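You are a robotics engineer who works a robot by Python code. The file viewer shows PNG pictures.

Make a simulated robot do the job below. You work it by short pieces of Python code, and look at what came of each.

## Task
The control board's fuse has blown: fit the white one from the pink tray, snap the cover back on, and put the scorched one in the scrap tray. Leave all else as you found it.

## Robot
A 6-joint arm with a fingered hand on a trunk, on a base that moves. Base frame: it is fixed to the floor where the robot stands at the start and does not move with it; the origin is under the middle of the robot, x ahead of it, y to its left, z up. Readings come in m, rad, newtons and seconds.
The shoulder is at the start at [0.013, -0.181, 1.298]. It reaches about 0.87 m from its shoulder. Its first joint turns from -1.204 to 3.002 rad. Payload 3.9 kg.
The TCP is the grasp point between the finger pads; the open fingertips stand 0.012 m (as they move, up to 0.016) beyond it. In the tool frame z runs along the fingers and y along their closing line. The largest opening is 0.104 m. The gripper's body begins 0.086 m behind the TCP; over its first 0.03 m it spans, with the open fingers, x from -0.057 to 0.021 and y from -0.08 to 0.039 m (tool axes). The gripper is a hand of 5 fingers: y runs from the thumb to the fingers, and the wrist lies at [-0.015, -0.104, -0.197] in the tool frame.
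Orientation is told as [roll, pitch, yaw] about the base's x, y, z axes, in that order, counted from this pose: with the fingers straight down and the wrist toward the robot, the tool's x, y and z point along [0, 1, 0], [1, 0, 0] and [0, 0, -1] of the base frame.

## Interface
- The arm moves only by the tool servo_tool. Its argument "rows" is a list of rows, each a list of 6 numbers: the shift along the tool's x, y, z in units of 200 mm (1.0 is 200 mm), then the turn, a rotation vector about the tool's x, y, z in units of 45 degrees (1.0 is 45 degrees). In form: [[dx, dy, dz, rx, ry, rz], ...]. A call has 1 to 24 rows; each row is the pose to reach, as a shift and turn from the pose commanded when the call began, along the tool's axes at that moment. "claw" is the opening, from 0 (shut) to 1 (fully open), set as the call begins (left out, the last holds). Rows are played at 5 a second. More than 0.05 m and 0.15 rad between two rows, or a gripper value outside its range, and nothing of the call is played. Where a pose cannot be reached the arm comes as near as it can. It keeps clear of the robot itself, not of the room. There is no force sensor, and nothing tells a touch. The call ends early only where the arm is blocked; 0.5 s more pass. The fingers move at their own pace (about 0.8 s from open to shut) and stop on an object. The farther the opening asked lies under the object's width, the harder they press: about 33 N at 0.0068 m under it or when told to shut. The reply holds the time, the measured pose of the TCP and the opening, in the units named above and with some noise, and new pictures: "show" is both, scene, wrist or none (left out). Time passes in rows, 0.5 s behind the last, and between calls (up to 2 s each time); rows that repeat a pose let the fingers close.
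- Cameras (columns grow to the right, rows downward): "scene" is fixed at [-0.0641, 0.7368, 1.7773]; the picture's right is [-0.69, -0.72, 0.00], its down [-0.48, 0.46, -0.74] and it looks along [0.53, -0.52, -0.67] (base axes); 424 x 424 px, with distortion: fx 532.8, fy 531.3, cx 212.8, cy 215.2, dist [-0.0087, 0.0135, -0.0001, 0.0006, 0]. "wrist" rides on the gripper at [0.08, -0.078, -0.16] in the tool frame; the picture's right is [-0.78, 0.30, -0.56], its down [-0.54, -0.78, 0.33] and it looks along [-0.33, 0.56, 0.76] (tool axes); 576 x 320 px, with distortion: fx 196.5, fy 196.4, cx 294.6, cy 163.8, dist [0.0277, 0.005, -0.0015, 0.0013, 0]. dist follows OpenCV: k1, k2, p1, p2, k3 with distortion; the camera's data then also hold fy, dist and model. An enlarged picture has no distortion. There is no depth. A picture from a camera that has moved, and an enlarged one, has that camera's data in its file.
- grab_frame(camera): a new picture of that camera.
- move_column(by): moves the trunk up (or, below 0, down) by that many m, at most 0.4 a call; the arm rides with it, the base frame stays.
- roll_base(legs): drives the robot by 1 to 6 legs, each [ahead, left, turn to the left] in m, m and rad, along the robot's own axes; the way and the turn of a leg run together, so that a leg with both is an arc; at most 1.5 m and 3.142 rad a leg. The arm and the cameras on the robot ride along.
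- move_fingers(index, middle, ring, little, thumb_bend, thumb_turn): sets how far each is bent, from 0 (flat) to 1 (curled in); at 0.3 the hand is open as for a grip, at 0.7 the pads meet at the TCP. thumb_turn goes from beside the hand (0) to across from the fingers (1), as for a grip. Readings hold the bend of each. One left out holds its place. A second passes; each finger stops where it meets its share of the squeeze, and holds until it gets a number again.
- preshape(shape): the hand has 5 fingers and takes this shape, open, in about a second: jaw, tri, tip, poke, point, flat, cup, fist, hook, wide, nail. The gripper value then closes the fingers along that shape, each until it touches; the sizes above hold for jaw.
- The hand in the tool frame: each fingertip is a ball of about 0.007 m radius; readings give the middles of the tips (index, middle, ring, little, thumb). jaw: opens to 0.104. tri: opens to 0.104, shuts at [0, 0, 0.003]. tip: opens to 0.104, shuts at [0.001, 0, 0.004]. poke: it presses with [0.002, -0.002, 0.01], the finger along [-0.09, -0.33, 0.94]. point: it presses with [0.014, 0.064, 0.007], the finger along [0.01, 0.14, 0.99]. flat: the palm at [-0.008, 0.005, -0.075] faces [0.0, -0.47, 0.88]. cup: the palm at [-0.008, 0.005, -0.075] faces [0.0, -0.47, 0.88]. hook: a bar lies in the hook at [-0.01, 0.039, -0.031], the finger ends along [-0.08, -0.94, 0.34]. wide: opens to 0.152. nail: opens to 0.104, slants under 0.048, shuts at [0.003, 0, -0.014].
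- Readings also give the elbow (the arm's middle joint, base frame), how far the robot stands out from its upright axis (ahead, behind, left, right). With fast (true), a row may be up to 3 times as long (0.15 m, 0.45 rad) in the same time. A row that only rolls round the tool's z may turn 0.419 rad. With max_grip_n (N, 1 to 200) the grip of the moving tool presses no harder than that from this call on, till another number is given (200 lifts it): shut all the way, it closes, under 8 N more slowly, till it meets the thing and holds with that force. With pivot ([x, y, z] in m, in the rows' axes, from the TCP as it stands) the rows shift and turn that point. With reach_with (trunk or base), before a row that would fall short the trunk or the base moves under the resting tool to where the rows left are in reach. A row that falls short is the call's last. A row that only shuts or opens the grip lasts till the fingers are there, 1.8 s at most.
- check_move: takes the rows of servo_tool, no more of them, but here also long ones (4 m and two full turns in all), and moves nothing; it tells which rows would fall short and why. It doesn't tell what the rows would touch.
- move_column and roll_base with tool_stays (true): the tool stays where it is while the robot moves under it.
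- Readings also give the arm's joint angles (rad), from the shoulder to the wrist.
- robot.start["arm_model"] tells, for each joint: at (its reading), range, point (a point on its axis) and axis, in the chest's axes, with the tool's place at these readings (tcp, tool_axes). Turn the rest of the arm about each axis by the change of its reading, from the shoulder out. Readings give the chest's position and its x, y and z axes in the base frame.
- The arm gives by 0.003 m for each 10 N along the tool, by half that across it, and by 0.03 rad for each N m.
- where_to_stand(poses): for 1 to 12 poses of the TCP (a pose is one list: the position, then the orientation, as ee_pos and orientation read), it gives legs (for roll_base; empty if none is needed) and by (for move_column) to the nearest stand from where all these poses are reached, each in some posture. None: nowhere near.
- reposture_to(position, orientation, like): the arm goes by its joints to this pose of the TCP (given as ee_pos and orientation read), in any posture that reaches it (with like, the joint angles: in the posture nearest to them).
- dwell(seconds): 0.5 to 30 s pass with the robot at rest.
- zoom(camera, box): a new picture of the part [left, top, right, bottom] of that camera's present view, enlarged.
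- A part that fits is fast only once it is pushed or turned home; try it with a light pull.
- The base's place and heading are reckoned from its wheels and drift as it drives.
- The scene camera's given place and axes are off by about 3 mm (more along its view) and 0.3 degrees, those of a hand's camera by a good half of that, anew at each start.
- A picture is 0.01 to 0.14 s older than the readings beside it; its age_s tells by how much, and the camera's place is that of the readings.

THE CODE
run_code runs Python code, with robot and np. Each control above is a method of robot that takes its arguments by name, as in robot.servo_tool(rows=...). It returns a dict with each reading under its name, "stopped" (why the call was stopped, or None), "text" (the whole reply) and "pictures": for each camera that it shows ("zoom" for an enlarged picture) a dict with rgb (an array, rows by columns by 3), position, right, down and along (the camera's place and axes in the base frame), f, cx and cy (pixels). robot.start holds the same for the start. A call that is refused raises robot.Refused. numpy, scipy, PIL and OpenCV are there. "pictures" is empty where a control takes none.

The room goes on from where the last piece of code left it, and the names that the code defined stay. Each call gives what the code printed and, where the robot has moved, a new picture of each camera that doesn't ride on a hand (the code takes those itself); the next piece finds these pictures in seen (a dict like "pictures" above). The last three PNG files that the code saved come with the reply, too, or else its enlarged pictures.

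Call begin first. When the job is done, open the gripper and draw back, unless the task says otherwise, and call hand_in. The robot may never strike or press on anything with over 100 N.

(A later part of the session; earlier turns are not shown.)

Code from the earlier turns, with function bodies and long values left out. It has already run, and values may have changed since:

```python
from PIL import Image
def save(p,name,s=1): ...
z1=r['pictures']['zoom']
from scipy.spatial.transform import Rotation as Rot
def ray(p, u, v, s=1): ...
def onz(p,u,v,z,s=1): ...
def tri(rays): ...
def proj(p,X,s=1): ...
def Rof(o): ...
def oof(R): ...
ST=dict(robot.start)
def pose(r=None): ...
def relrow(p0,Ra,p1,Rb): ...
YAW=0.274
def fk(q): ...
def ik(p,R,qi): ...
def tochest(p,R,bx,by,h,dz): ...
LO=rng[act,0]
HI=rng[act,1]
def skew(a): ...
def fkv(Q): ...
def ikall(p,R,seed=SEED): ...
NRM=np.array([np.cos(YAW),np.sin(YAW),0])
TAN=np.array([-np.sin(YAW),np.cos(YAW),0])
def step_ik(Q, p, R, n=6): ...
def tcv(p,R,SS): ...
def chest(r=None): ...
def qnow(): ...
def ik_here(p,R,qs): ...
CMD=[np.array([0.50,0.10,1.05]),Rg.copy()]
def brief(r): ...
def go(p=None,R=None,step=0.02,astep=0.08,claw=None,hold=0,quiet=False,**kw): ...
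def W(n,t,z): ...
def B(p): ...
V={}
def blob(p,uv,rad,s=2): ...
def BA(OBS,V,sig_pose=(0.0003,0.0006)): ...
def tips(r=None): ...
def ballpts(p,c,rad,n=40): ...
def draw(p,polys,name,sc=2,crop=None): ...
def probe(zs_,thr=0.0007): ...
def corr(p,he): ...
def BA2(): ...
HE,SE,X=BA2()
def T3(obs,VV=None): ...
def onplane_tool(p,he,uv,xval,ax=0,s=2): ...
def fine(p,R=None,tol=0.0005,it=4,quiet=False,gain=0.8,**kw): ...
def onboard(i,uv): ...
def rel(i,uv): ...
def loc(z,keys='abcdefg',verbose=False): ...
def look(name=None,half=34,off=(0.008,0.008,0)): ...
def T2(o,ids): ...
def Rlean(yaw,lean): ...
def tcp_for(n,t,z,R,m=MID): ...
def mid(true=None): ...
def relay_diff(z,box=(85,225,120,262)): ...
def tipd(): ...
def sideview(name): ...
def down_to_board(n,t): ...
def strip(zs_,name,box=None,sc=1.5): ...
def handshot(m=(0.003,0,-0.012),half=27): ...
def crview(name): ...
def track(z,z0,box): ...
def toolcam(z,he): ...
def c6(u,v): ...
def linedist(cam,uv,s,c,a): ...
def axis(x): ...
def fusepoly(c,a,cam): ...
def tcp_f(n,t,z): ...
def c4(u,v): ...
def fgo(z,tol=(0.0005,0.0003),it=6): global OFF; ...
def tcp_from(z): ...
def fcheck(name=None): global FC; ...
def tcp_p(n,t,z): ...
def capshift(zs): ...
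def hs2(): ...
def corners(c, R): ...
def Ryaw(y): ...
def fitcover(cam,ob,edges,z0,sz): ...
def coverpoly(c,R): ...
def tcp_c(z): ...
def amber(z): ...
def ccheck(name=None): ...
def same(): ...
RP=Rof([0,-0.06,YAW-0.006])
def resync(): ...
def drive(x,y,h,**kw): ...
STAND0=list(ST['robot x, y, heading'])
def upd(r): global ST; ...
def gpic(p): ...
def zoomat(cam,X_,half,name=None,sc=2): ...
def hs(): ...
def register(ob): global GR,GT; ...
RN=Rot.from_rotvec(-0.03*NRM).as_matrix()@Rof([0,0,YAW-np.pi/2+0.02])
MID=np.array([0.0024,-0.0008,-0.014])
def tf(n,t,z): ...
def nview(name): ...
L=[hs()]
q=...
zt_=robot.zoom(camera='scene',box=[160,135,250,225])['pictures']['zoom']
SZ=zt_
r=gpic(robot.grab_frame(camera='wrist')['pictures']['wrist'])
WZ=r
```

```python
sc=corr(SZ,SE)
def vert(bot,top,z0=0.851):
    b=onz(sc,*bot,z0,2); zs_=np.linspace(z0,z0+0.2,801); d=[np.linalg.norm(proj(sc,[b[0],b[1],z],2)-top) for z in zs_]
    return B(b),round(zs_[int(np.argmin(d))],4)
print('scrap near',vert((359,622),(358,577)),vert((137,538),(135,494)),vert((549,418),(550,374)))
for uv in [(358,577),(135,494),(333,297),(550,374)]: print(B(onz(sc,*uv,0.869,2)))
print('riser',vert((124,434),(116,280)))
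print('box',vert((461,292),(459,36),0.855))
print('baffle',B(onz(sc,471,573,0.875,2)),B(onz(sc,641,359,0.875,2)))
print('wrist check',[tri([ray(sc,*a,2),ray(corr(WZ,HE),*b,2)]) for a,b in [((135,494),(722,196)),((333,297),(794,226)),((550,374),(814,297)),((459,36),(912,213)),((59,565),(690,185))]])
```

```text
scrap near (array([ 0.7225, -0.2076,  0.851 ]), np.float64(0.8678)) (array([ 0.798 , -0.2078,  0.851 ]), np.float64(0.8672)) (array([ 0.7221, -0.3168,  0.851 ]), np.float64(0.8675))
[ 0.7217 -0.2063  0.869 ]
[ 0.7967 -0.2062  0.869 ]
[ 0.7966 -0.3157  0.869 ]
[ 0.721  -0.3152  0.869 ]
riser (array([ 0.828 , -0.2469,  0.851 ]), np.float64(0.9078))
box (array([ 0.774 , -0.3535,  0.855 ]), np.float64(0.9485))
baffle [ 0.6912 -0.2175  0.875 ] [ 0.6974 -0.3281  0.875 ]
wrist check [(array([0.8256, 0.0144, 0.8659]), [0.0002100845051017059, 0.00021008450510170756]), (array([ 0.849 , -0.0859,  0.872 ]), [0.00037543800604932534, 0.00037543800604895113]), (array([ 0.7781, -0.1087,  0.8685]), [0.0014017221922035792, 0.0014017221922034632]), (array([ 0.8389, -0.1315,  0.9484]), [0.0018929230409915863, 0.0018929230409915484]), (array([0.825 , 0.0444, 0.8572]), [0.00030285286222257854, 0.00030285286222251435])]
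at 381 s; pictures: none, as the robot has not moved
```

```python
RS=Rof([0,0,YAW-1.05])
stands=[]
for dn in [0,0.04,0.08,0.12]:
  for dt in [0,0.05,0.1,0.15,0.2,0.25]:
    for h in [0.1,0.2,0.3,0.45,0.6,0.75]:
        b=dn*NRM+dt*TAN; stands.append((b[0],b[1],h,0.025,dn,dt))
SS=np.array(stands); Q=np.tile(qnow(),(len(SS),1))
mm=np.full(len(Q),9.);sv=mm.copy()
x0,y0,h0=ST['robot x, y, heading']
Rcur=CMD[1]
for f in np.linspace(0,1,6):
    S2=SS.copy(); S2[:,0]=x0+f*(SS[:,0]-x0); S2[:,1]=y0+f*(SS[:,1]-y0); S2[:,2]=h0+f*(SS[:,2]-h0)
    pp,RR,Rb,cc=tcv(W(0.68,-0.08,0.875),Rcur,S2); Q,e,J,el=step_ik(Q,pp,RR,8)
    m=np.minimum(Q-LO,HI-Q).min(1); m[e>1e-3]=-1; mm=np.minimum(mm,m); sv=np.minimum(sv,np.linalg.svd(J)[1][:,-1])
for f,z in [(0.25,0.89),(0.5,0.89),(0.75,0.89),(1,0.89),(1,0.85)]:
    pp,RR,Rb,cc=tcv(W(0.68+0.08*f,-0.08-0.18*f,z),Rof([0,0,YAW-0.5-0.55*f]),SS); Q,e,J,el=step_ik(Q,pp,RR,8)
    m=np.minimum(Q-LO,HI-Q).min(1); m[e>1e-3]=-1; mm=np.minimum(mm,m); sv=np.minimum(sv,np.linalg.svd(J)[1][:,-1])
for i in np.argsort(-np.minimum(mm/0.35,sv/0.07)+SS[:,4]*2)[:10]: print(SS[i].round(3),Q[i].round(2),mm[i].round(2),sv[i].round(3))
```

```text
[0.063 0.07  0.75  0.025 0.08  0.05 ] [ 0.47  0.49  0.91 -0.2  -1.27  1.37] 0.55 0.063
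[0.05  0.118 0.75  0.025 0.08  0.1  ] [ 0.46  0.57  0.85 -0.12 -1.19  1.33] 0.59 0.063
[0.077 0.022 0.75  0.025 0.08  0.   ] [ 0.5   0.4   0.92 -0.29 -1.32  1.41] 0.49 0.063
[0.077 0.022 0.6   0.025 0.08  0.   ] [ 0.69  0.23  0.68 -0.46 -1.2   1.38] 0.32 0.063
[0.063 0.07  0.6   0.025 0.08  0.05 ] [ 0.68  0.31  0.67 -0.39 -1.15  1.32] 0.43 0.059
[0.088 0.129 0.45  0.025 0.12  0.1  ] [ 0.66  0.25  0.74 -0.41 -1.13  1.23] 0.36 0.063
[0.088 0.129 0.75  0.025 0.12  0.1  ] [ 0.24  0.61  1.14 -0.04 -1.31  1.4 ] 0.53 0.063
[0.102 0.081 0.6   0.025 0.12  0.05 ] [ 0.48  0.33  1.   -0.33 -1.3   1.31] 0.4 0.063
[0.102 0.081 0.75  0.025 0.12  0.05 ] [ 0.28  0.52  1.18 -0.14 -1.38  1.42] 0.48 0.063
[0.116 0.032 0.75  0.025 0.12  0.   ] [ 0.33  0.41  1.18 -0.25 -1.43  1.43] 0.45 0.063
at 381 s; pictures: none, as the robot has not moved
```

```python
go(W(0.68,-0.08,0.872),Rcur,step=0.012); print(tipd())
def arc(x,y,h,**kw):
    x0,y0,h0=ST['robot x, y, heading']; d=(Rot.from_euler('z',-h0).as_matrix()@np.array([x-x0,y-y0,0]))[:2]; th=h-h0
    Vm=np.array([[np.sin(th),-(1-np.cos(th))],[1-np.cos(th),np.sin(th)]])/th; a=np.linalg.solve(Vm,d)
    r=upd(robot.roll_base(legs=[[float(a[0]),float(a[1]),float(th)]],**kw)); print(r['stopped'],r['robot x, y, heading'],B(r['ee_pos']),r['orientation'],r['joint angles']); resync(); return r
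r=arc(0.05,0.118,0.75,tool_stays=True); print(tipd())
z=hs(); save(z,'a.png',1.5)
```

```text
t 382.5 pos [0.6773 0.1073 0.8693] ntz [ 0.681  -0.08    0.8693] ori [0.004, -0.003, -0.2246] gap 0.001 err mm [ 1.   0.  -2.7] stopped None
(array([ 0.0046,  0.0065, -0.0141]), array([ 0.003 , -0.0101, -0.015 ]), 0.0167)
None [0.0517, 0.1184, 0.75] [ 0.6808 -0.0844  0.8711] [0.002, 0.005, -0.2256] [0.14, 0.36, 0.0, 1.599, -0.173, -1.368, 0.99]
(array([ 0.0046,  0.0065, -0.0141]), array([ 0.003 , -0.0101, -0.015 ]), 0.0167)
at 388 s; pictures: scene, a.png
```

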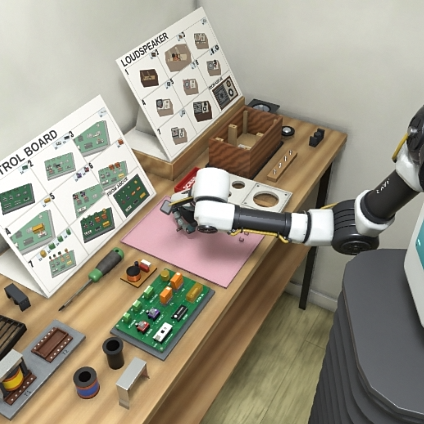

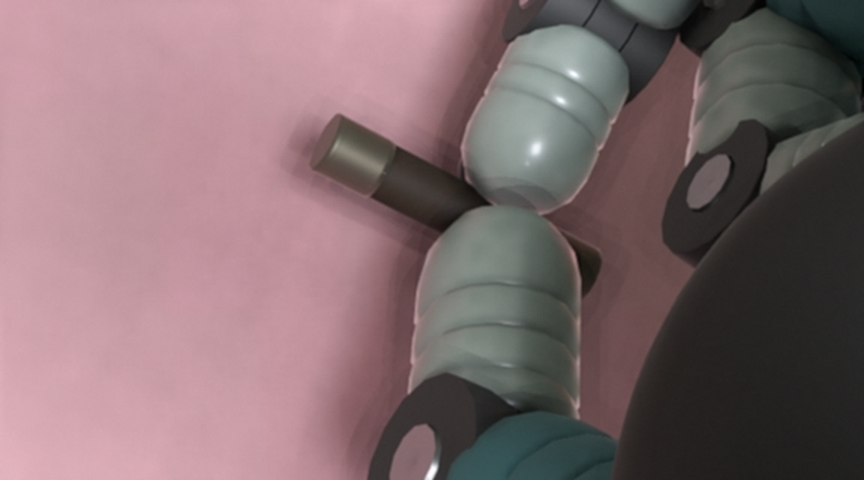

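```python
Rcur=Rof([0,0,YAW-0.5])
go(tcp_for(0.69,-0.09,0.905,Rcur,MID),Rcur,step=0.01)
R=Rof([0,0,YAW-0.9]); go(tcp_for(0.745,-0.17,0.905,R,MID),R,step=0.015,astep=0.08)
go(tcp_for(0.758,-0.255,0.90,RS,MID),RS,step=0.015,astep=0.08,hold=2); print(tipd())
SCR=[W(0.7222,-0.2072,0.868),W(0.7975,-0.2072,0.868),W(0.7973,-0.3165,0.868),W(0.7217,-0.3162,0.868)]
z=zoomat('wrist',W(0.76,-0.255,0.868),90); pc=corr(z,HE); SV=z
draw(z,[(pc,SCR+[SCR[0]],(0,255,255))],'a.png')
zs=zoomat('scene',W(0.76,-0.26,0.89),45,'b.png')
```

```text
t 389.4 pos [0.6898 0.0986 0.8909] ntz [ 0.6908 -0.0917  0.8909] ori [-0.002, -0.001, -0.2256] gap 0.001 err mm [ 1.2  0.8 -0.1] stopped None
t 391.4 pos [0.7642 0.0362 0.8912] ntz [ 0.7455 -0.172   0.8912] ori [-0.0, -0.002, -0.6216] gap 0.001 err mm [1.9 0.1 0.2] stopped None
t 393.2 pos [ 0.7986 -0.0411  0.8858] ntz [ 0.7577 -0.2556  0.8858] ori [-0.001, -0.003, -0.7746] gap 0.001 err mm [ 1.4  1.3 -0.2] stopped None
(array([ 0.0046,  0.0065, -0.0141]), array([ 0.003 , -0.0101, -0.015 ]), 0.0167)
at 393 s; pictures: scene, a.png, b.png
```

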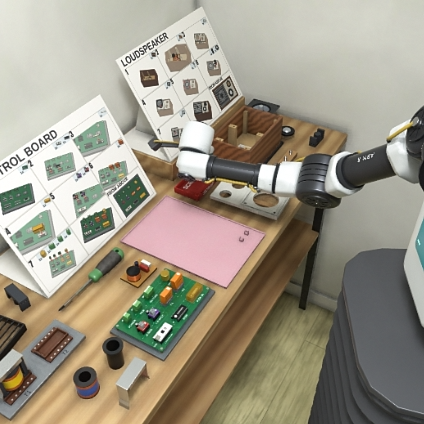

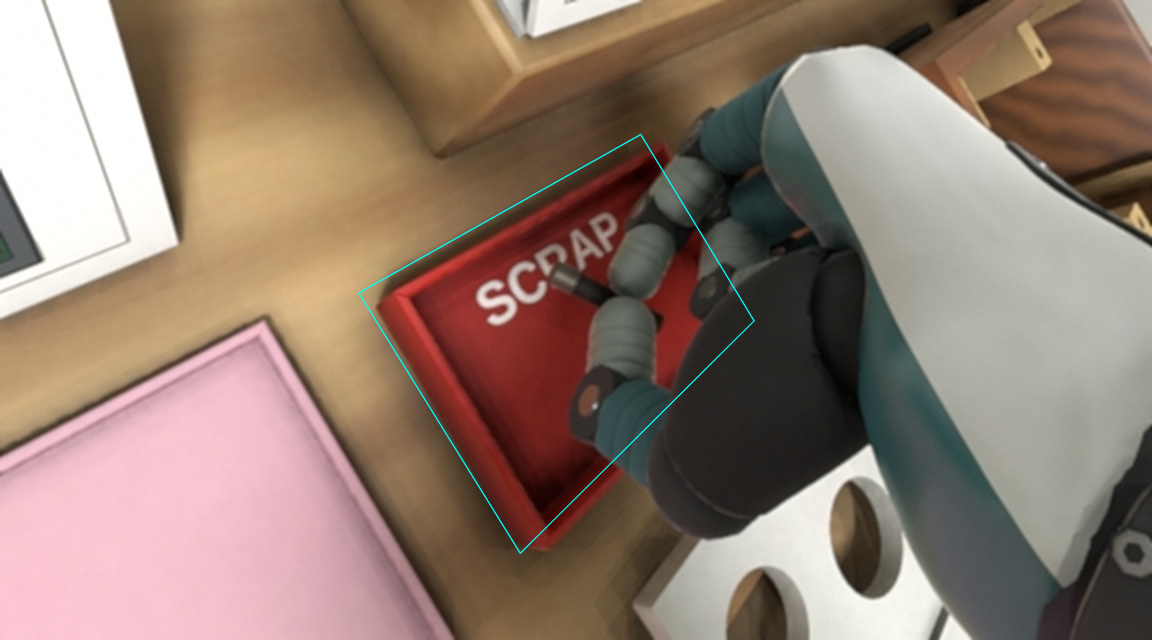

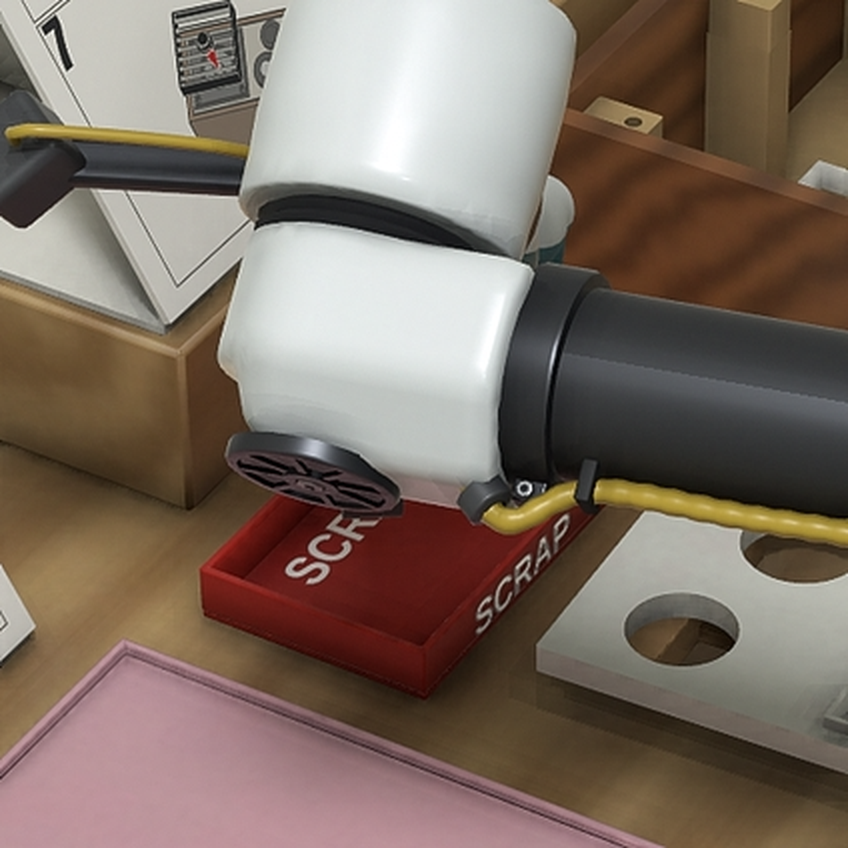

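```python
ds=[B(onz(pc,*uv,0.868,2)-SCR[i]) for uv,i in [((393,292),1),((549,546),0),((664,146),2)]]; print(ds)
d=np.mean(ds,0); sn,st=0.7597+d[0],-0.2618+d[1]; print(sn,st)
tn,tt_=sn+0.001,st-0.003
go(tcp_for(tn,tt_,0.885,RS,MID),RS,step=0.006)
for zz in (0.875,0.868,0.865,0.863,0.8615):
    go(tcp_for(tn,tt_,zz,RS,MID),RS,step=0.003,quiet=True); m=mid(); print(zz,m,tipd(),ST['orientation'])
    if m[2]-zz>0.002: break
z=zoomat('wrist',W(tn,tt_,0.862),70,'a.png')
```

```text
[array([-0.0042, -0.0073,  0.    ]), array([-0.0041, -0.007 ,  0.    ]), array([-0.0078, -0.0068,  0.    ])]
0.7543326355905626 -0.26884161803164247
t 394.8 pos [ 0.8017 -0.0587  0.8708] ntz [ 0.7559 -0.2734  0.8708] ori [-0.002, -0.003, -0.7746] gap 0.001 err mm [ 2.2  0.3 -0.2] stopped None
0.875 [ 0.7558 -0.27    0.8749] (array([ 0.0046,  0.0065, -0.0141]), array([ 0.003 , -0.0101, -0.015 ]), 0.0167) [-0.002, -0.003, -0.7746]
0.868 [ 0.7574 -0.2706  0.8699] (array([ 0.0046,  0.0065, -0.0141]), array([ 0.003 , -0.0101, -0.015 ]), 0.0167) [-0.002, -0.003, -0.7746]
0.865 [ 0.7574 -0.2695  0.8661] (array([ 0.0046,  0.0065, -0.0141]), array([ 0.003 , -0.0101, -0.015 ]), 0.0167) [-0.001, -0.001, -0.7746]
0.863 [ 0.7576 -0.2703  0.864 ] (array([ 0.0046,  0.0065, -0.0141]), array([ 0.003 , -0.0101, -0.015 ]), 0.0167) [-0.002, -0.001, -0.7746]
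0.8615 [ 0.7562 -0.2699  0.8635] (array([ 0.0046,  0.0065, -0.0141]), array([ 0.003 , -0.0101, -0.015 ]), 0.0167) [-0.001, -0.001, -0.7746]
at 398 s; pictures: scene, a.png
```

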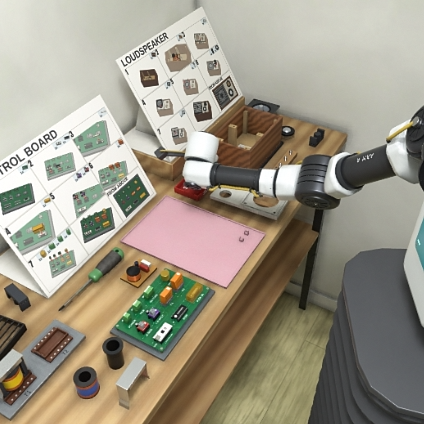

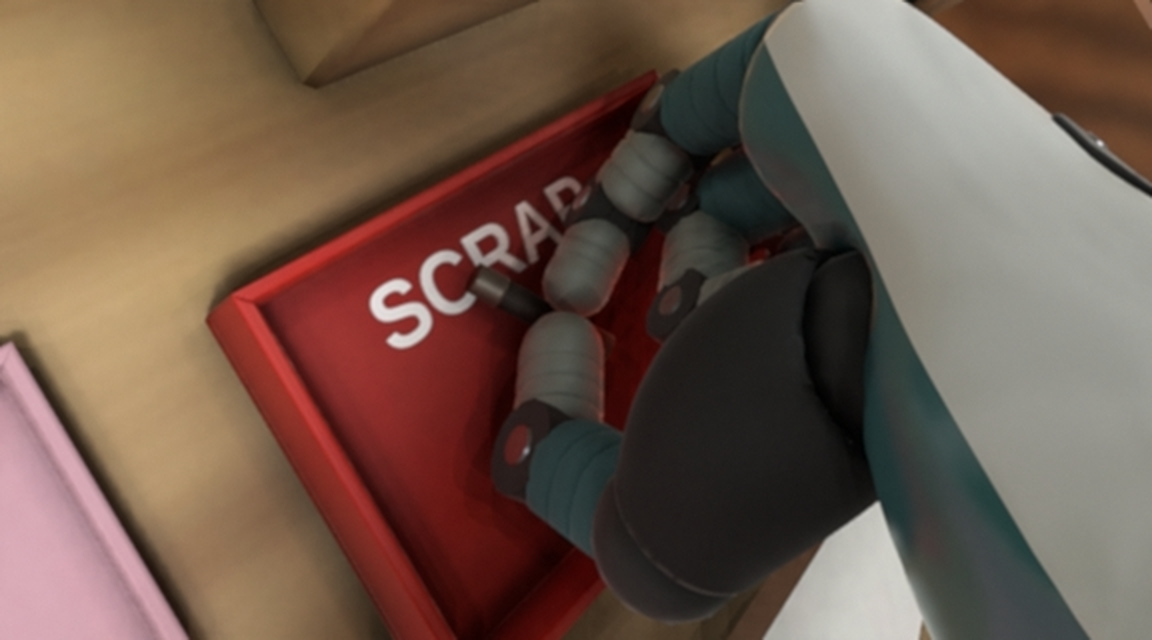

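```python
go(tcp_for(tn,tt_,0.863,RS,MID),RS,step=0.003)
r=go(claw=0.11,hold=8); print(tipd())
go(tcp_for(tn,tt_,0.885,RS,MID),RS,step=0.004)
go(tcp_for(tn-0.005,tt_+0.01,0.95,RS,MID),RS,step=0.012,hold=2)
z=zoomat('wrist',W(tn,tt_,0.857),60,'a.png')
R=Rof([0,0,YAW-0.4]); go(W(0.64,-0.10,0.98),R,step=0.02,astep=0.1)
zs=robot.zoom(camera='scene',box=[160,135,250,225])['pictures']['zoom']; save(zs,'b.png',2)
```

```text
t 399.0 pos [ 0.8    -0.0586  0.8493] ntz [ 0.7543 -0.2728  0.8493] ori [-0.001, -0.001, -0.7746] gap 0.0011 err mm [0.6 0.9 0.3] stopped None
t 401.6 pos [ 0.8001 -0.0588  0.8491] ntz [ 0.7543 -0.2731  0.8491] ori [-0.002, -0.001, -0.7746] gap 0.0126 err mm [0.7 0.7 0.1] stopped None
(array([ 0.0034,  0.0124, -0.0137]), array([ 0.0029, -0.0139, -0.0147]), 0.0263)
t 403.2 pos [ 0.8005 -0.0589  0.8723] ntz [ 0.7547 -0.2733  0.8723] ori [-0.001, -0.003, -0.7746] gap 0.0126 err mm [1.  0.5 1.3] stopped None
t 404.9 pos [ 0.7922 -0.0498  0.9356] ntz [ 0.7492 -0.2623  0.9356] ori [-0.002, -0.003, -0.7746] gap 0.0126 err mm [ 0.5  1.4 -0.4] stopped None
t 408.4 pos [0.642  0.0787 0.979 ] ntz [ 0.6393 -0.0979  0.979 ] ori [0.0, -0.003, -0.1256] gap 0.0126 err mm [-0.7  2.1 -1. ] stopped None
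at 408 s; pictures: scene, a.png, b.png
```

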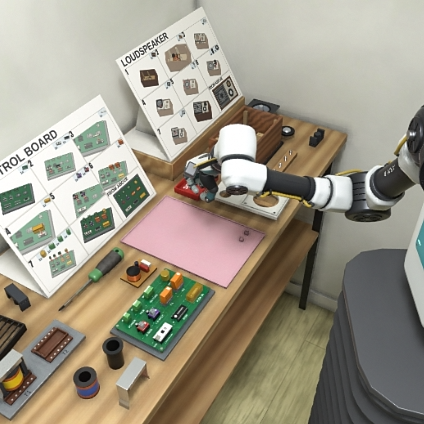

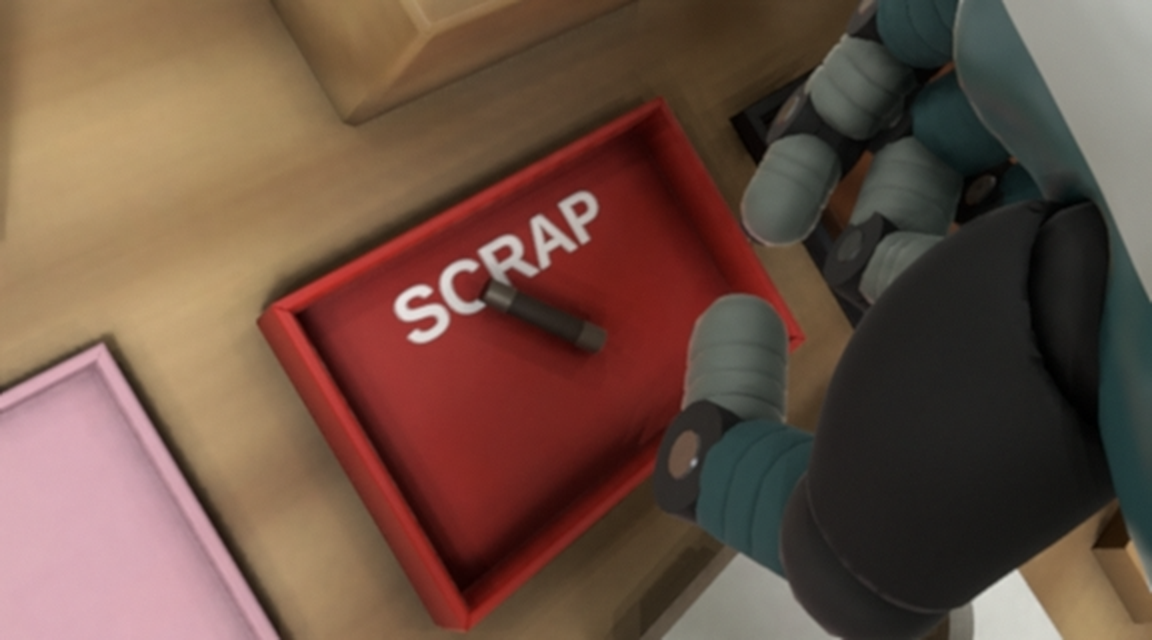

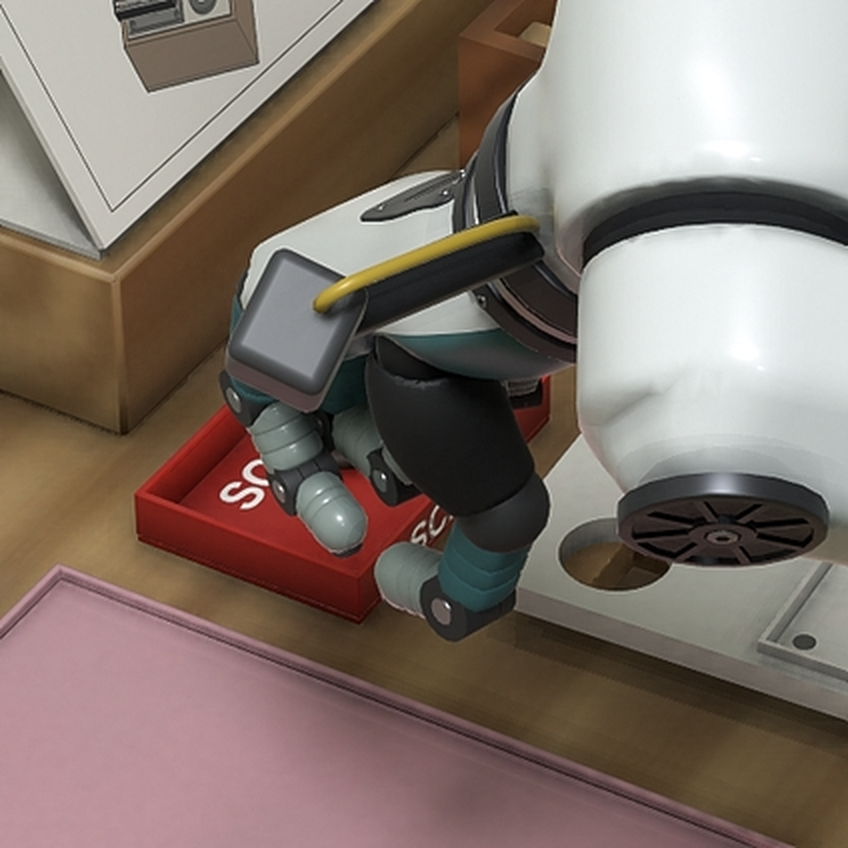

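```python
import inspect
print(pose())
for yw in [0,-0.2,-0.4,0.2]:
    R=Rof([0,-0.06,YAW+yw])
    for z in [0.98,0.91]:
        o=ik_here(W(0.595,0.089,z),R,qnow()); print(yw,z,np.round(o[0],2),np.round(o[1],4),np.round(o[2],3),np.round(o[3],3))
```

```text
(array([0.642 , 0.0787, 0.979 ]), array([[ 0.1253,  0.9921,  0.003 ],
       [ 0.9921, -0.1253, -0.0004],
       [ 0.    ,  0.003 , -1.    ]]))
0 0.98 [ 0.18 -0.16  2.03 -0.44 -1.53  0.31] 0.0 0.244 0.109
0 0.91 [ 0.07 -0.13  1.9  -0.42 -1.31  0.4 ] 0.0 0.267 0.122
-0.2 0.98 [ 0.2  -0.22  1.96 -0.62 -1.53  0.47] 0.0 0.179 0.116
-0.2 0.91 [ 0.1  -0.19  1.83 -0.6  -1.34  0.59] 0.0 0.21 0.125
-0.4 0.98 [ 0.24 -0.26  1.88 -0.77 -1.56  0.65] 0.0 0.138 0.123
-0.4 0.91 [ 0.14 -0.23  1.76 -0.75 -1.39  0.79] 0.0 0.171 0.129
0.2 0.98 [ 0.16 -0.07  2.08 -0.23 -1.55  0.18] 0.0 0.334 0.102
0.2 0.91 [ 0.05 -0.06  1.95 -0.23 -1.31  0.23] 0.0 0.344 0.118
at 408 s; pictures: none, as the robot has not moved
```

```python
upd(robot.preshape(shape='tip'))
go(claw=0,max_grip_n=20,hold=5)
PM=(np.array(ST['fingertips'][0])+np.array(ST['fingertips'][4]))/2; print(PM, ST['fingertips'])
go(tcp_p(0.595,0.089,0.98),RP,hold=1)
go(tcp_p(0.595,0.089,0.95),RP,hold=1)
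print(mid())
z=zoomat('wrist',W(0.58,0.10,0.875),45); V['r1']=z
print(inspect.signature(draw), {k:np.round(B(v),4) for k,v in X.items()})
save(z,'a.png',2)
s=same(); strip([z1,s],'b.png',None,1.5)
save(gpic(robot.grab_frame(camera='wrist')['pictures']['wrist']),'c.png',2)
```

```text
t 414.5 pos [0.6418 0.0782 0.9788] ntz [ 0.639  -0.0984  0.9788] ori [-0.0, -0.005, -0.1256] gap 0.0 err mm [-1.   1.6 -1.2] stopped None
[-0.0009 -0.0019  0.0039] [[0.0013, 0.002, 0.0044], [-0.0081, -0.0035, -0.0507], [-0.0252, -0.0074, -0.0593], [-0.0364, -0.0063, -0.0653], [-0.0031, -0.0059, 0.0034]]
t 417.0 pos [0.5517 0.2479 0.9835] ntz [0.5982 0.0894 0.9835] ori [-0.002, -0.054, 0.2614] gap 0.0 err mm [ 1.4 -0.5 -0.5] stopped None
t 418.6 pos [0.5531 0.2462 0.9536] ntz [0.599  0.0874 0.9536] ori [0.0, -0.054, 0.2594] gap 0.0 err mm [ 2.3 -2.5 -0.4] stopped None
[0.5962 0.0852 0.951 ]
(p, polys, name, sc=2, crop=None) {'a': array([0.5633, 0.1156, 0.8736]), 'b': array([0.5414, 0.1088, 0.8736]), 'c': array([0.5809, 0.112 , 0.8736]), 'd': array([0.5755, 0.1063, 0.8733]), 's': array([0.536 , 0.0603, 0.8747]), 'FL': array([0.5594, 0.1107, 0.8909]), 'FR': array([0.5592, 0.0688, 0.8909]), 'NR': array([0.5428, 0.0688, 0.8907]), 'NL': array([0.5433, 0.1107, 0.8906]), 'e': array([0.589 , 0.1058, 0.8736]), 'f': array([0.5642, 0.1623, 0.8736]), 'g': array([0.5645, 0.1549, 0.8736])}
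at 420 s; pictures: scene, a.png, b.png, c.png
```

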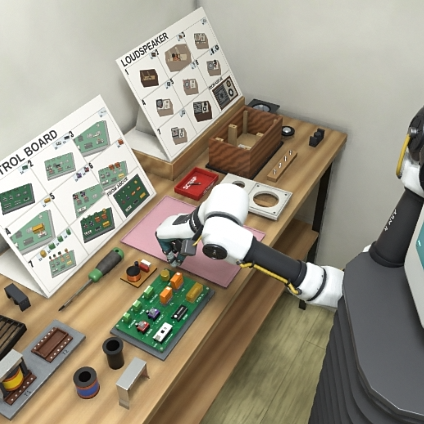

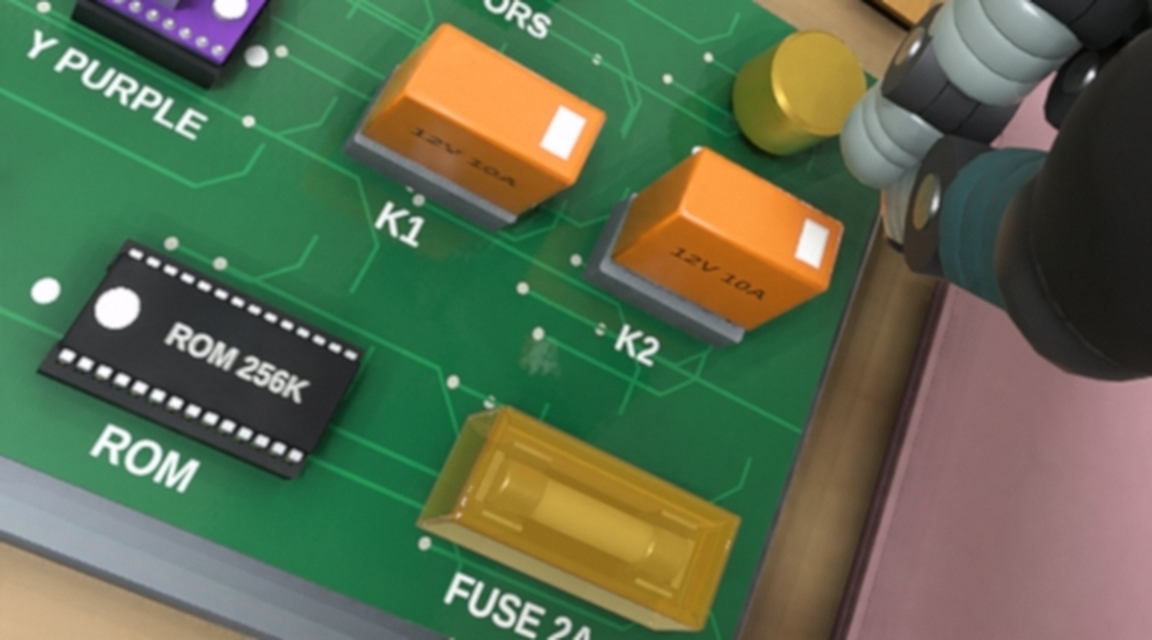

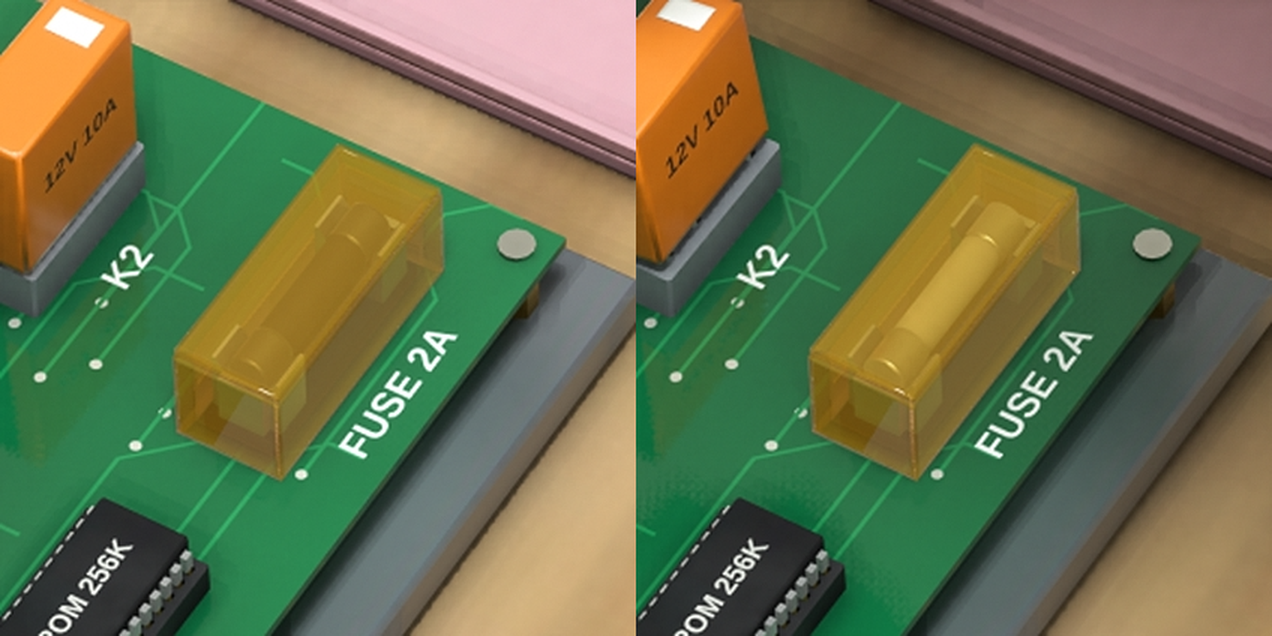

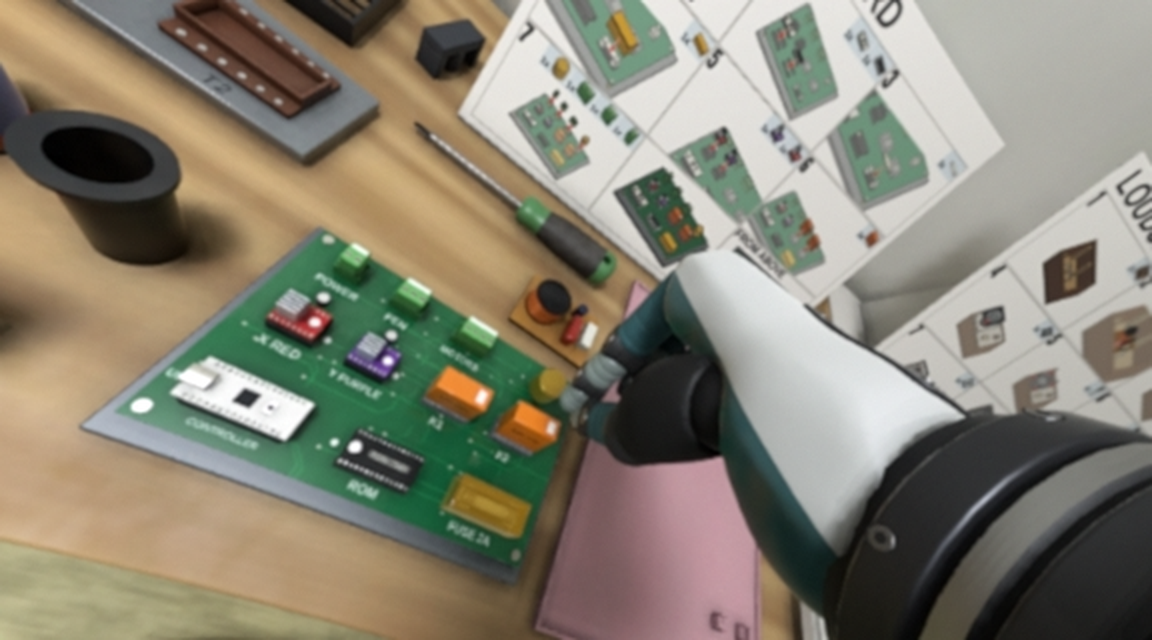

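```python
pc=corr(V['r1'],HE)
for k in 'abcdefgs': print(k,np.round(proj(pc,X[k],2),1))
im=Image.fromarray(V['r1']['rgb']).resize((1152,640),Image.LANCZOS)
from PIL import ImageDraw
d=ImageDraw.Draw(im)
for k in 'abcdefgs':
    u,v=proj(pc,X[k],2); d.ellipse([u-4,v-4,u+4,v+4],outline='red'); d.text((u+6,v-6),k,fill='red')
im.save('a.png')
```

```text
a [429.  377.4]
b [400.6 540.1]
c [499.8 282.4]
d [515.6 328.2]
e [554.  253.2]
f [140.6 239.9]
g [190.7 260. ]
s [667.6 688.9]
at 420 s; pictures: a.png
```

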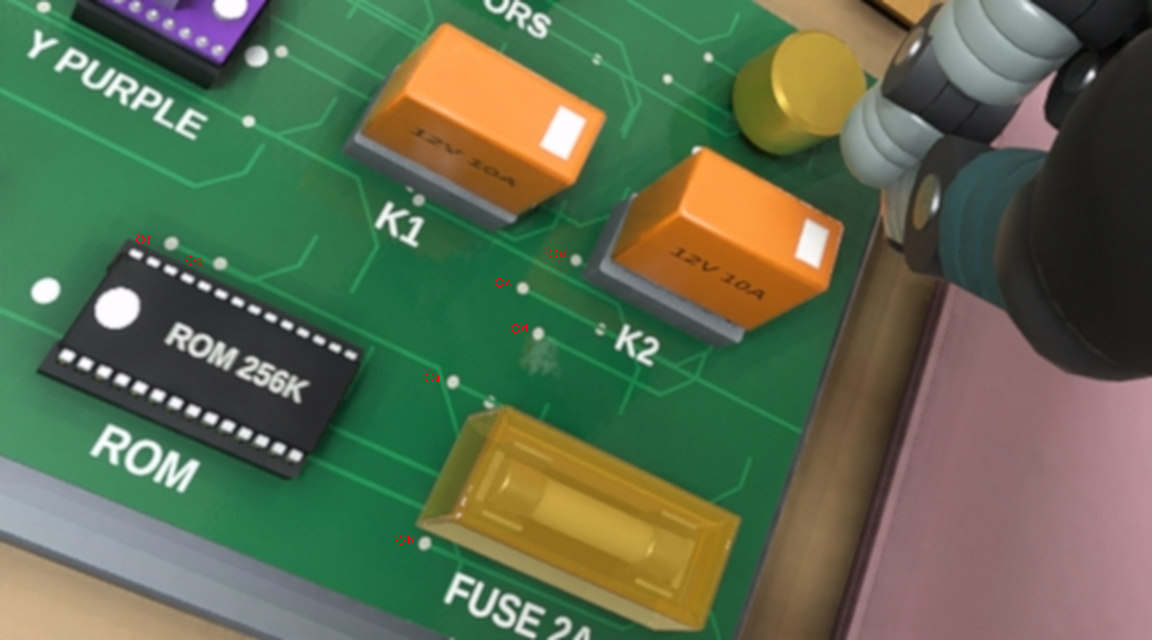

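```python
register({'r1':dict(a=(453,381.5),b=(424.5,543),c=(523,288),d=(538.5,333.5),e=(576,260),f=(171,243),g=(220,263.5))})
upd(robot.dwell(seconds=0.5))
z=look('a.png',34,off=(0.035,0.015,0.008)); V['r2']=z
print(mid(),mid(z['true']))
s2=zoomat('scene',W(0.595,0.105,0.89),22,'b.png'); V['rs2']=s2
```

```text
[ 0.6936 -3.7507 -0.0143] -0.010130999776379834 [ 0.   0.1  0.   0.1 -0.  -0.  -0.1  0.   0.1 -0.2  0.  -0.  -0.  -0.1 -0. ]
  dots acdeg cost 0.5 true [0.5977 0.0913 0.9537] true-read mm [-0.09 -0.02  0.18] rot [-0.1  0.   0.1]
[0.5955 0.0892 0.9513] [0.5948 0.0891 0.9513]
at 423 s; pictures: scene, a.png, b.png
```

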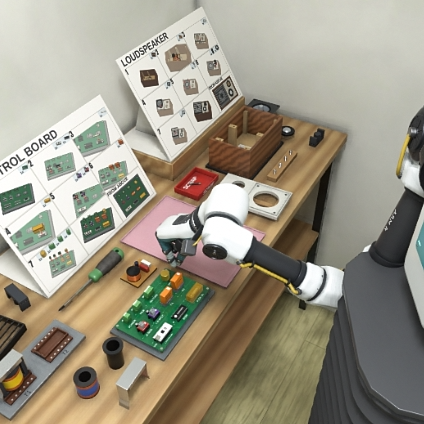

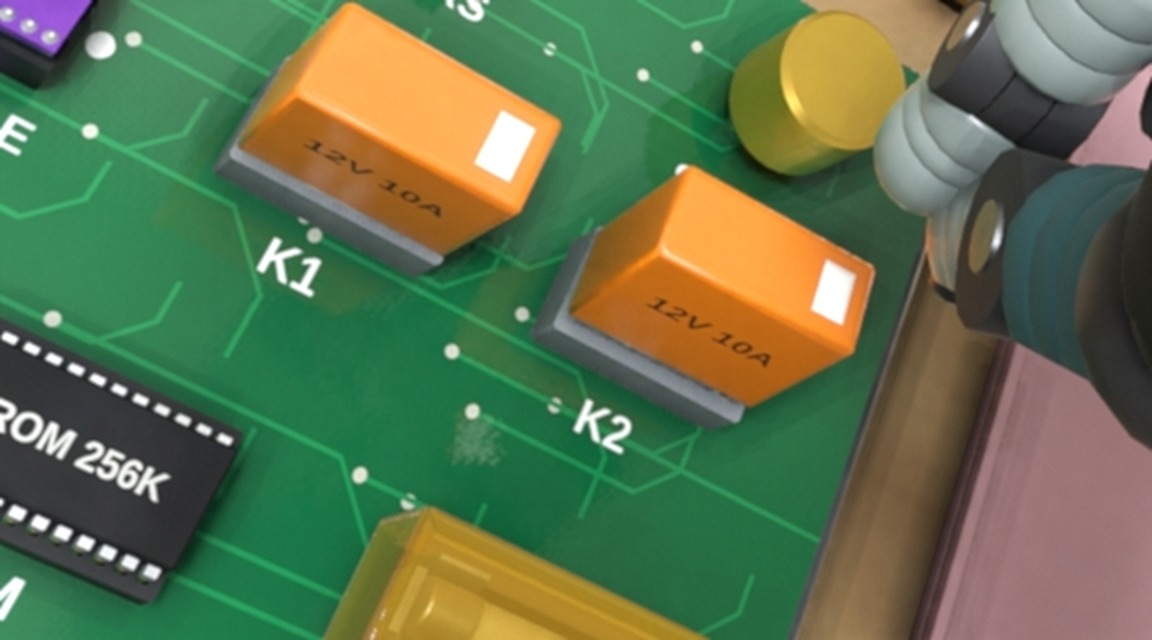

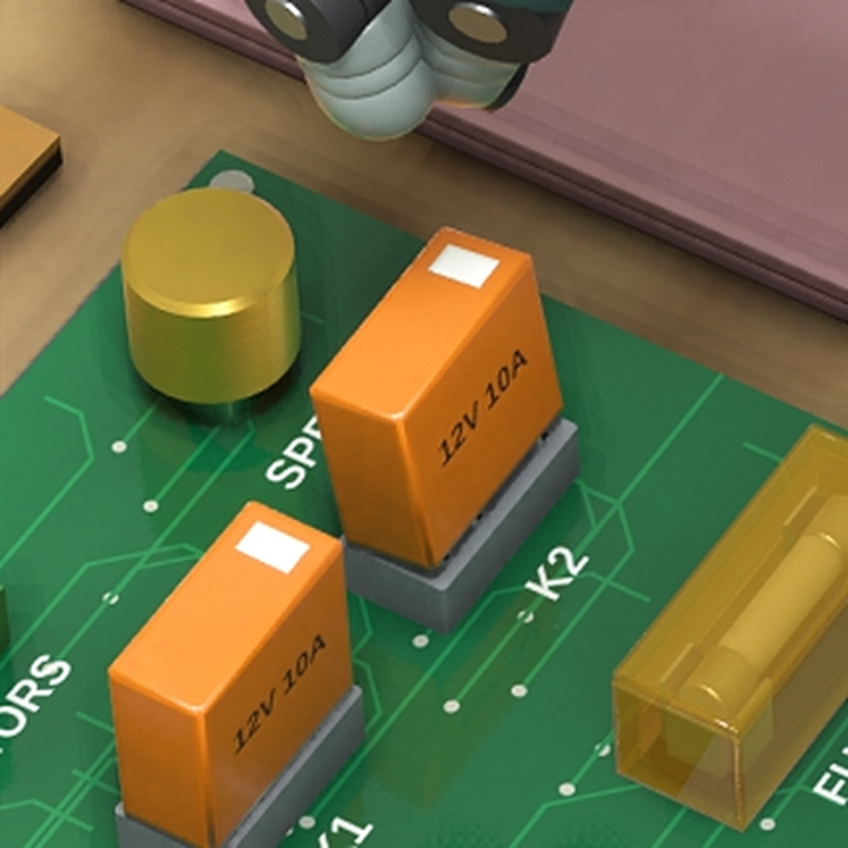

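```python
cw=V['r2']['cam']; cs=corr(V['rs2'],SE)
pts={'K2 NL':((662,250),(400,418)),'K2 FL':((691,165),(310,390)),'K2 FR':((876,266),(444,226)),'K2 NR':((852,352),(532,254)),
'K1 NL':((299,97),(203,712)),'K1 FL':((348,1),(108,668)),'K1 FR':((562,122),(250,501)),'K1 NR':((521,212),(342,539)),
'K2 bNL':((571,313),(437,568)),'K2 bNR':((750,407),(563,417)),'dot c':((451,351),(451,706)),'dot e':((522,314),(420,641))}
for k,(a,b) in pts.items():
    o=tri([(cw,*a),(cs,*b)],2) if False else None
    A=np.zeros((3,3));bb=np.zeros(3)
    for c,uv in ((cw,a),(cs,b)):
        u,v=(uv[0]+0.5)/2-0.5,(uv[1]+0.5)/2-0.5
        d=np.array(c['along'])+np.array(c['right'])*(u-c['cx'])/c['f']+np.array(c['down'])*(v-c['cy'])/c['f']; d/=np.linalg.norm(d)
        M=np.eye(3)-np.outer(d,d); A+=M; bb+=M@np.array(c['position'])
    x=np.linalg.solve(A,bb); print(k,B(x).round(4),(proj(cw,x,2)-a).round(1),(proj(cs,x,2)-b).round(1))
```

```text
K2 NL [0.5917 0.1033 0.9078] [ 0.1 -0.3] [0.3 0.1]
K2 FL [0.6037 0.1033 0.9056] [ 0.2 -0.6] [0.6 0.3]
K2 FR [0.6037 0.0758 0.9064] [-0.  0.] [-0. -0.]
K2 NR [0.5913 0.0764 0.9092] [ 0.  -0.5] [0.5 0.1]
K1 NL [0.5883 0.1476 0.9055] [ 0.6 -1.7] [1.6 0.7]
K1 FL [0.6002 0.1483 0.9065] [ 0.6 -1.2] [1.2 0.7]
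K1 FR [0.6006 0.12   0.9054] [ 0.4 -1.1] [1.1 0.6]
K1 NR [0.5884 0.12   0.9061] [ 0.3 -1. ] [1.  0.4]
K2 bNL [0.5884 0.1029 0.8838] [-0.1  0.5] [-0.5 -0.1]
K2 bNR [0.5899 0.074  0.8799] [-0. -1.] [1.1 0.1]
dot c [0.5808 0.1122 0.8739] [ 0.1 -1.1] [1.1 0.2]
dot e [0.5891 0.1058 0.8736] [ 0.2 -1.3] [1.4 0.3]
at 423 s; pictures: none, as the robot has not moved
```

```python
go(tcp_p(0.5905,0.0875,0.93),RP,step=0.01,hold=1)
go(tcp_p(0.5905,0.0875,0.920),RP,step=0.005,hold=2)
z=look('a.png',34,off=(0.035,0.015,0.008)); V['r3']=z
p,R=z['true']; ft=np.array(ST['fingertips']); print([B(p+R@f).round(4) for f in ft]); print(mid())
s=zoomat('scene',W(0.595,0.105,0.89),22,'b.png')
```

```text
t 425.8 pos [0.5494 0.2495 0.952 ] ntz [0.5964 0.0915 0.952 ] ori [0.0, -0.054, 0.2696] gap 0.0 err mm [ 4.2  3.1 18. ] stopped None
t 426.1 pos [0.5494 0.2495 0.9519] ntz [0.5964 0.0915 0.9519] ori [0.0, -0.054, 0.2696] gap 0.0 err mm [ 4.2  3.1 27.9] stopped None
  dots acdeg cost 5.6 true [0.597  0.0913 0.9521] true-read mm [ 0.21 -1.03 -0.48] rot [-0.6 -0.4  0. ]
[array([0.5965, 0.0938, 0.9497]), array([0.5904, 0.0837, 0.9999]), array([0.5876, 0.0656, 1.0074]), array([0.5861, 0.0551, 1.0142]), array([0.5918, 0.0844, 0.9497])]
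[0.5935 0.0893 0.9495]
at 427 s; pictures: scene, a.png, b.png
```

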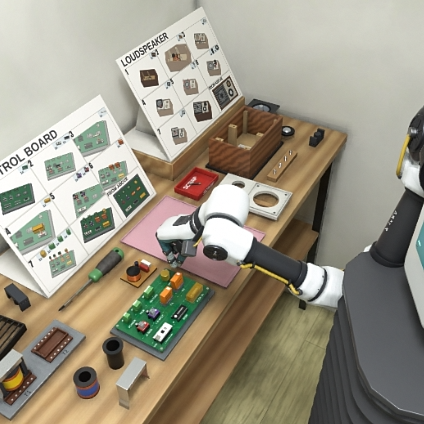

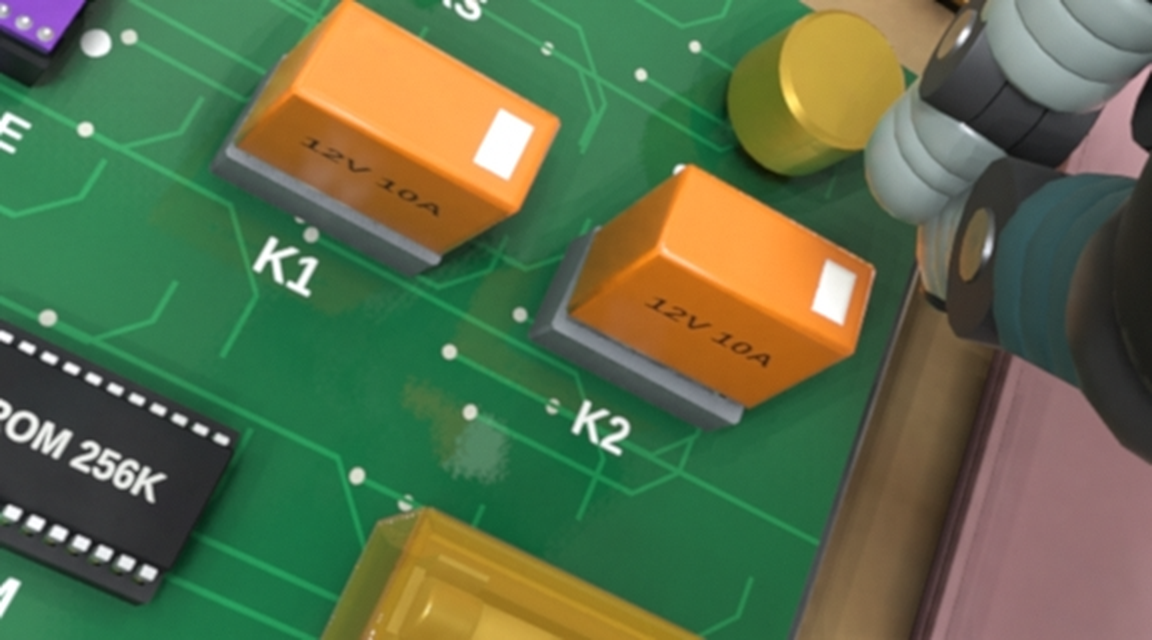

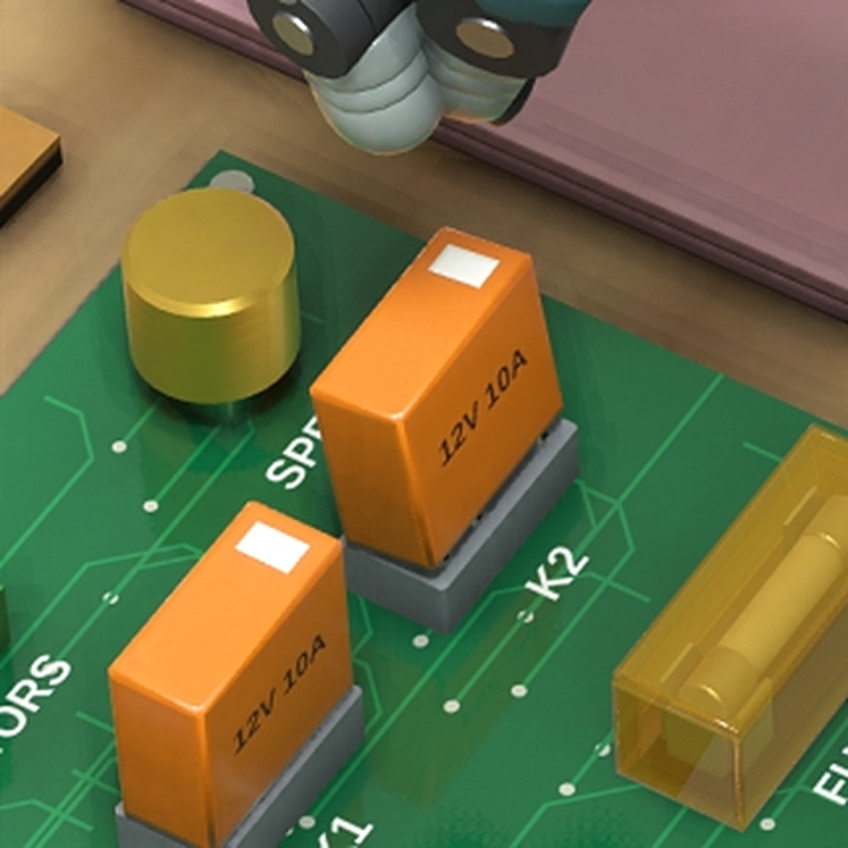

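```python
print(ST['text']); print(B(CMD[0]))
print(robot.check_move(rows=[[0,0,0.05,0,0,0],[0,0,0.1,0,0,0],[0,0,0.2,0,0,0]])['text'])
```

```text
time_s: 426.1
ee_pos: [0.553, 0.2487, 0.9519]
orientation: [0.0, -0.054, 0.263]
finger_gap: 0.0
shape: tip
bend: [0.71, 0.93, 0.95, 0.96, 0.7, 1.0]
fingertips: [[0.0025, -0.0007, 0.0024], [-0.0076, -0.0041, -0.0481], [-0.0257, -0.0064, -0.0557], [-0.0362, -0.0075, -0.0625], [-0.0069, -0.0053, 0.0022]]
joint angles: [0.14, -0.148, 0.0, 1.976, -0.436, -1.452, 0.356]
elbow: [0.204, 0.0832, 1.0032]
out of reach, approached as far as the arm can: row 1 (row 1: the arm would meet the robot's body; short by 0.005 m and 0.0 rad)
joints allow a turn about the tool's z of: [0.0, 0.0]
trunk travel left (down, up): [-0.424, 0.034]
robot x, y, heading: [0.0516, 0.1184, 0.75]
stands out: [0.498, 0.299, 0.284, 0.311]
chest position: [0.03, 0.099, 1.3198]
chest axes: [[0.7341, 0.6791, -0.0042], [-0.6791, 0.7341, 0.0018], [0.0043, 0.0015, 1.0]]
[0.5922 0.0884 0.924 ]
would fall short: row 1, 2, 3 (row 1: the arm would meet the robot's body; short by 0.01 m and 0.0 rad; the last pose is in reach with the trunk moved by -0.15 m; with reach_with the robot looks for a place from which the rows are in reach)
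fingertips at the last pose, as now bent (base frame): [[0.556, 0.253, 0.908], [0.552, 0.241, 0.959], [0.553, 0.224, 0.967], [0.554, 0.213, 0.973], [0.553, 0.242, 0.909]]
at 429 s; pictures: scene
```

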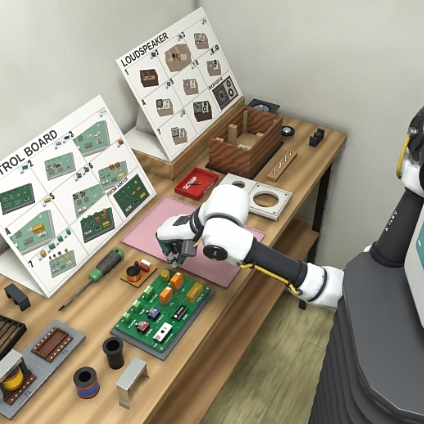

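```python
resync()
go(tcp_p(0.595,0.089,1.0),RP,hold=1); print([l for l in ST['text'].split('\n') if 'reach' in l])
print(STAND0)
r=arc(*STAND0,tool_stays=True); print(r['text'])
```

```text
t 432.0 pos [0.5532 0.2486 1.0034] ntz [0.5998 0.0896 1.0034] ori [-0.003, -0.068, 0.2696] gap 0.0 err mm [ 3.1 -0.2 -0.6] stopped None
[]
[-0.1027, -0.0297, 0.888]
None [-0.1082, -0.0242, 0.883] [0.5994 0.089  1.0041] [0.003, -0.067, 0.2666] [0.698, 0.087, 0.0, 1.262, -0.311, -1.347, 0.559]
time_s: 437.2
ee_pos: [0.5566, 0.2471, 1.0041]
orientation: [0.003, -0.067, 0.26]
finger_gap: 0.0
shape: tip
bend: [0.71, 0.93, 0.95, 0.96, 0.7, 1.0]
fingertips: [[0.0025, -0.0007, 0.0024], [-0.0076, -0.0041, -0.0481], [-0.0257, -0.0064, -0.0557], [-0.0362, -0.0075, -0.0625], [-0.0069, -0.0053, 0.0022]]
joint angles: [0.698, 0.087, 0.0, 1.262, -0.311, -1.347, 0.559]
elbow: [0.2133, 0.0281, 1.0878]
trunk travel left (down, up): [-0.424, 0.034]
robot x, y, heading: [-0.1082, -0.0242, 0.883]
stands out: [0.672, 0.307, 0.284, 0.397]
chest position: [-0.1209, -0.0495, 1.3201]
chest axes: [[0.6378, 0.7702, -0.0053], [-0.7702, 0.6378, 0.0024], [0.0052, 0.0026, 1.0]]
at 437 s; pictures: scene
```

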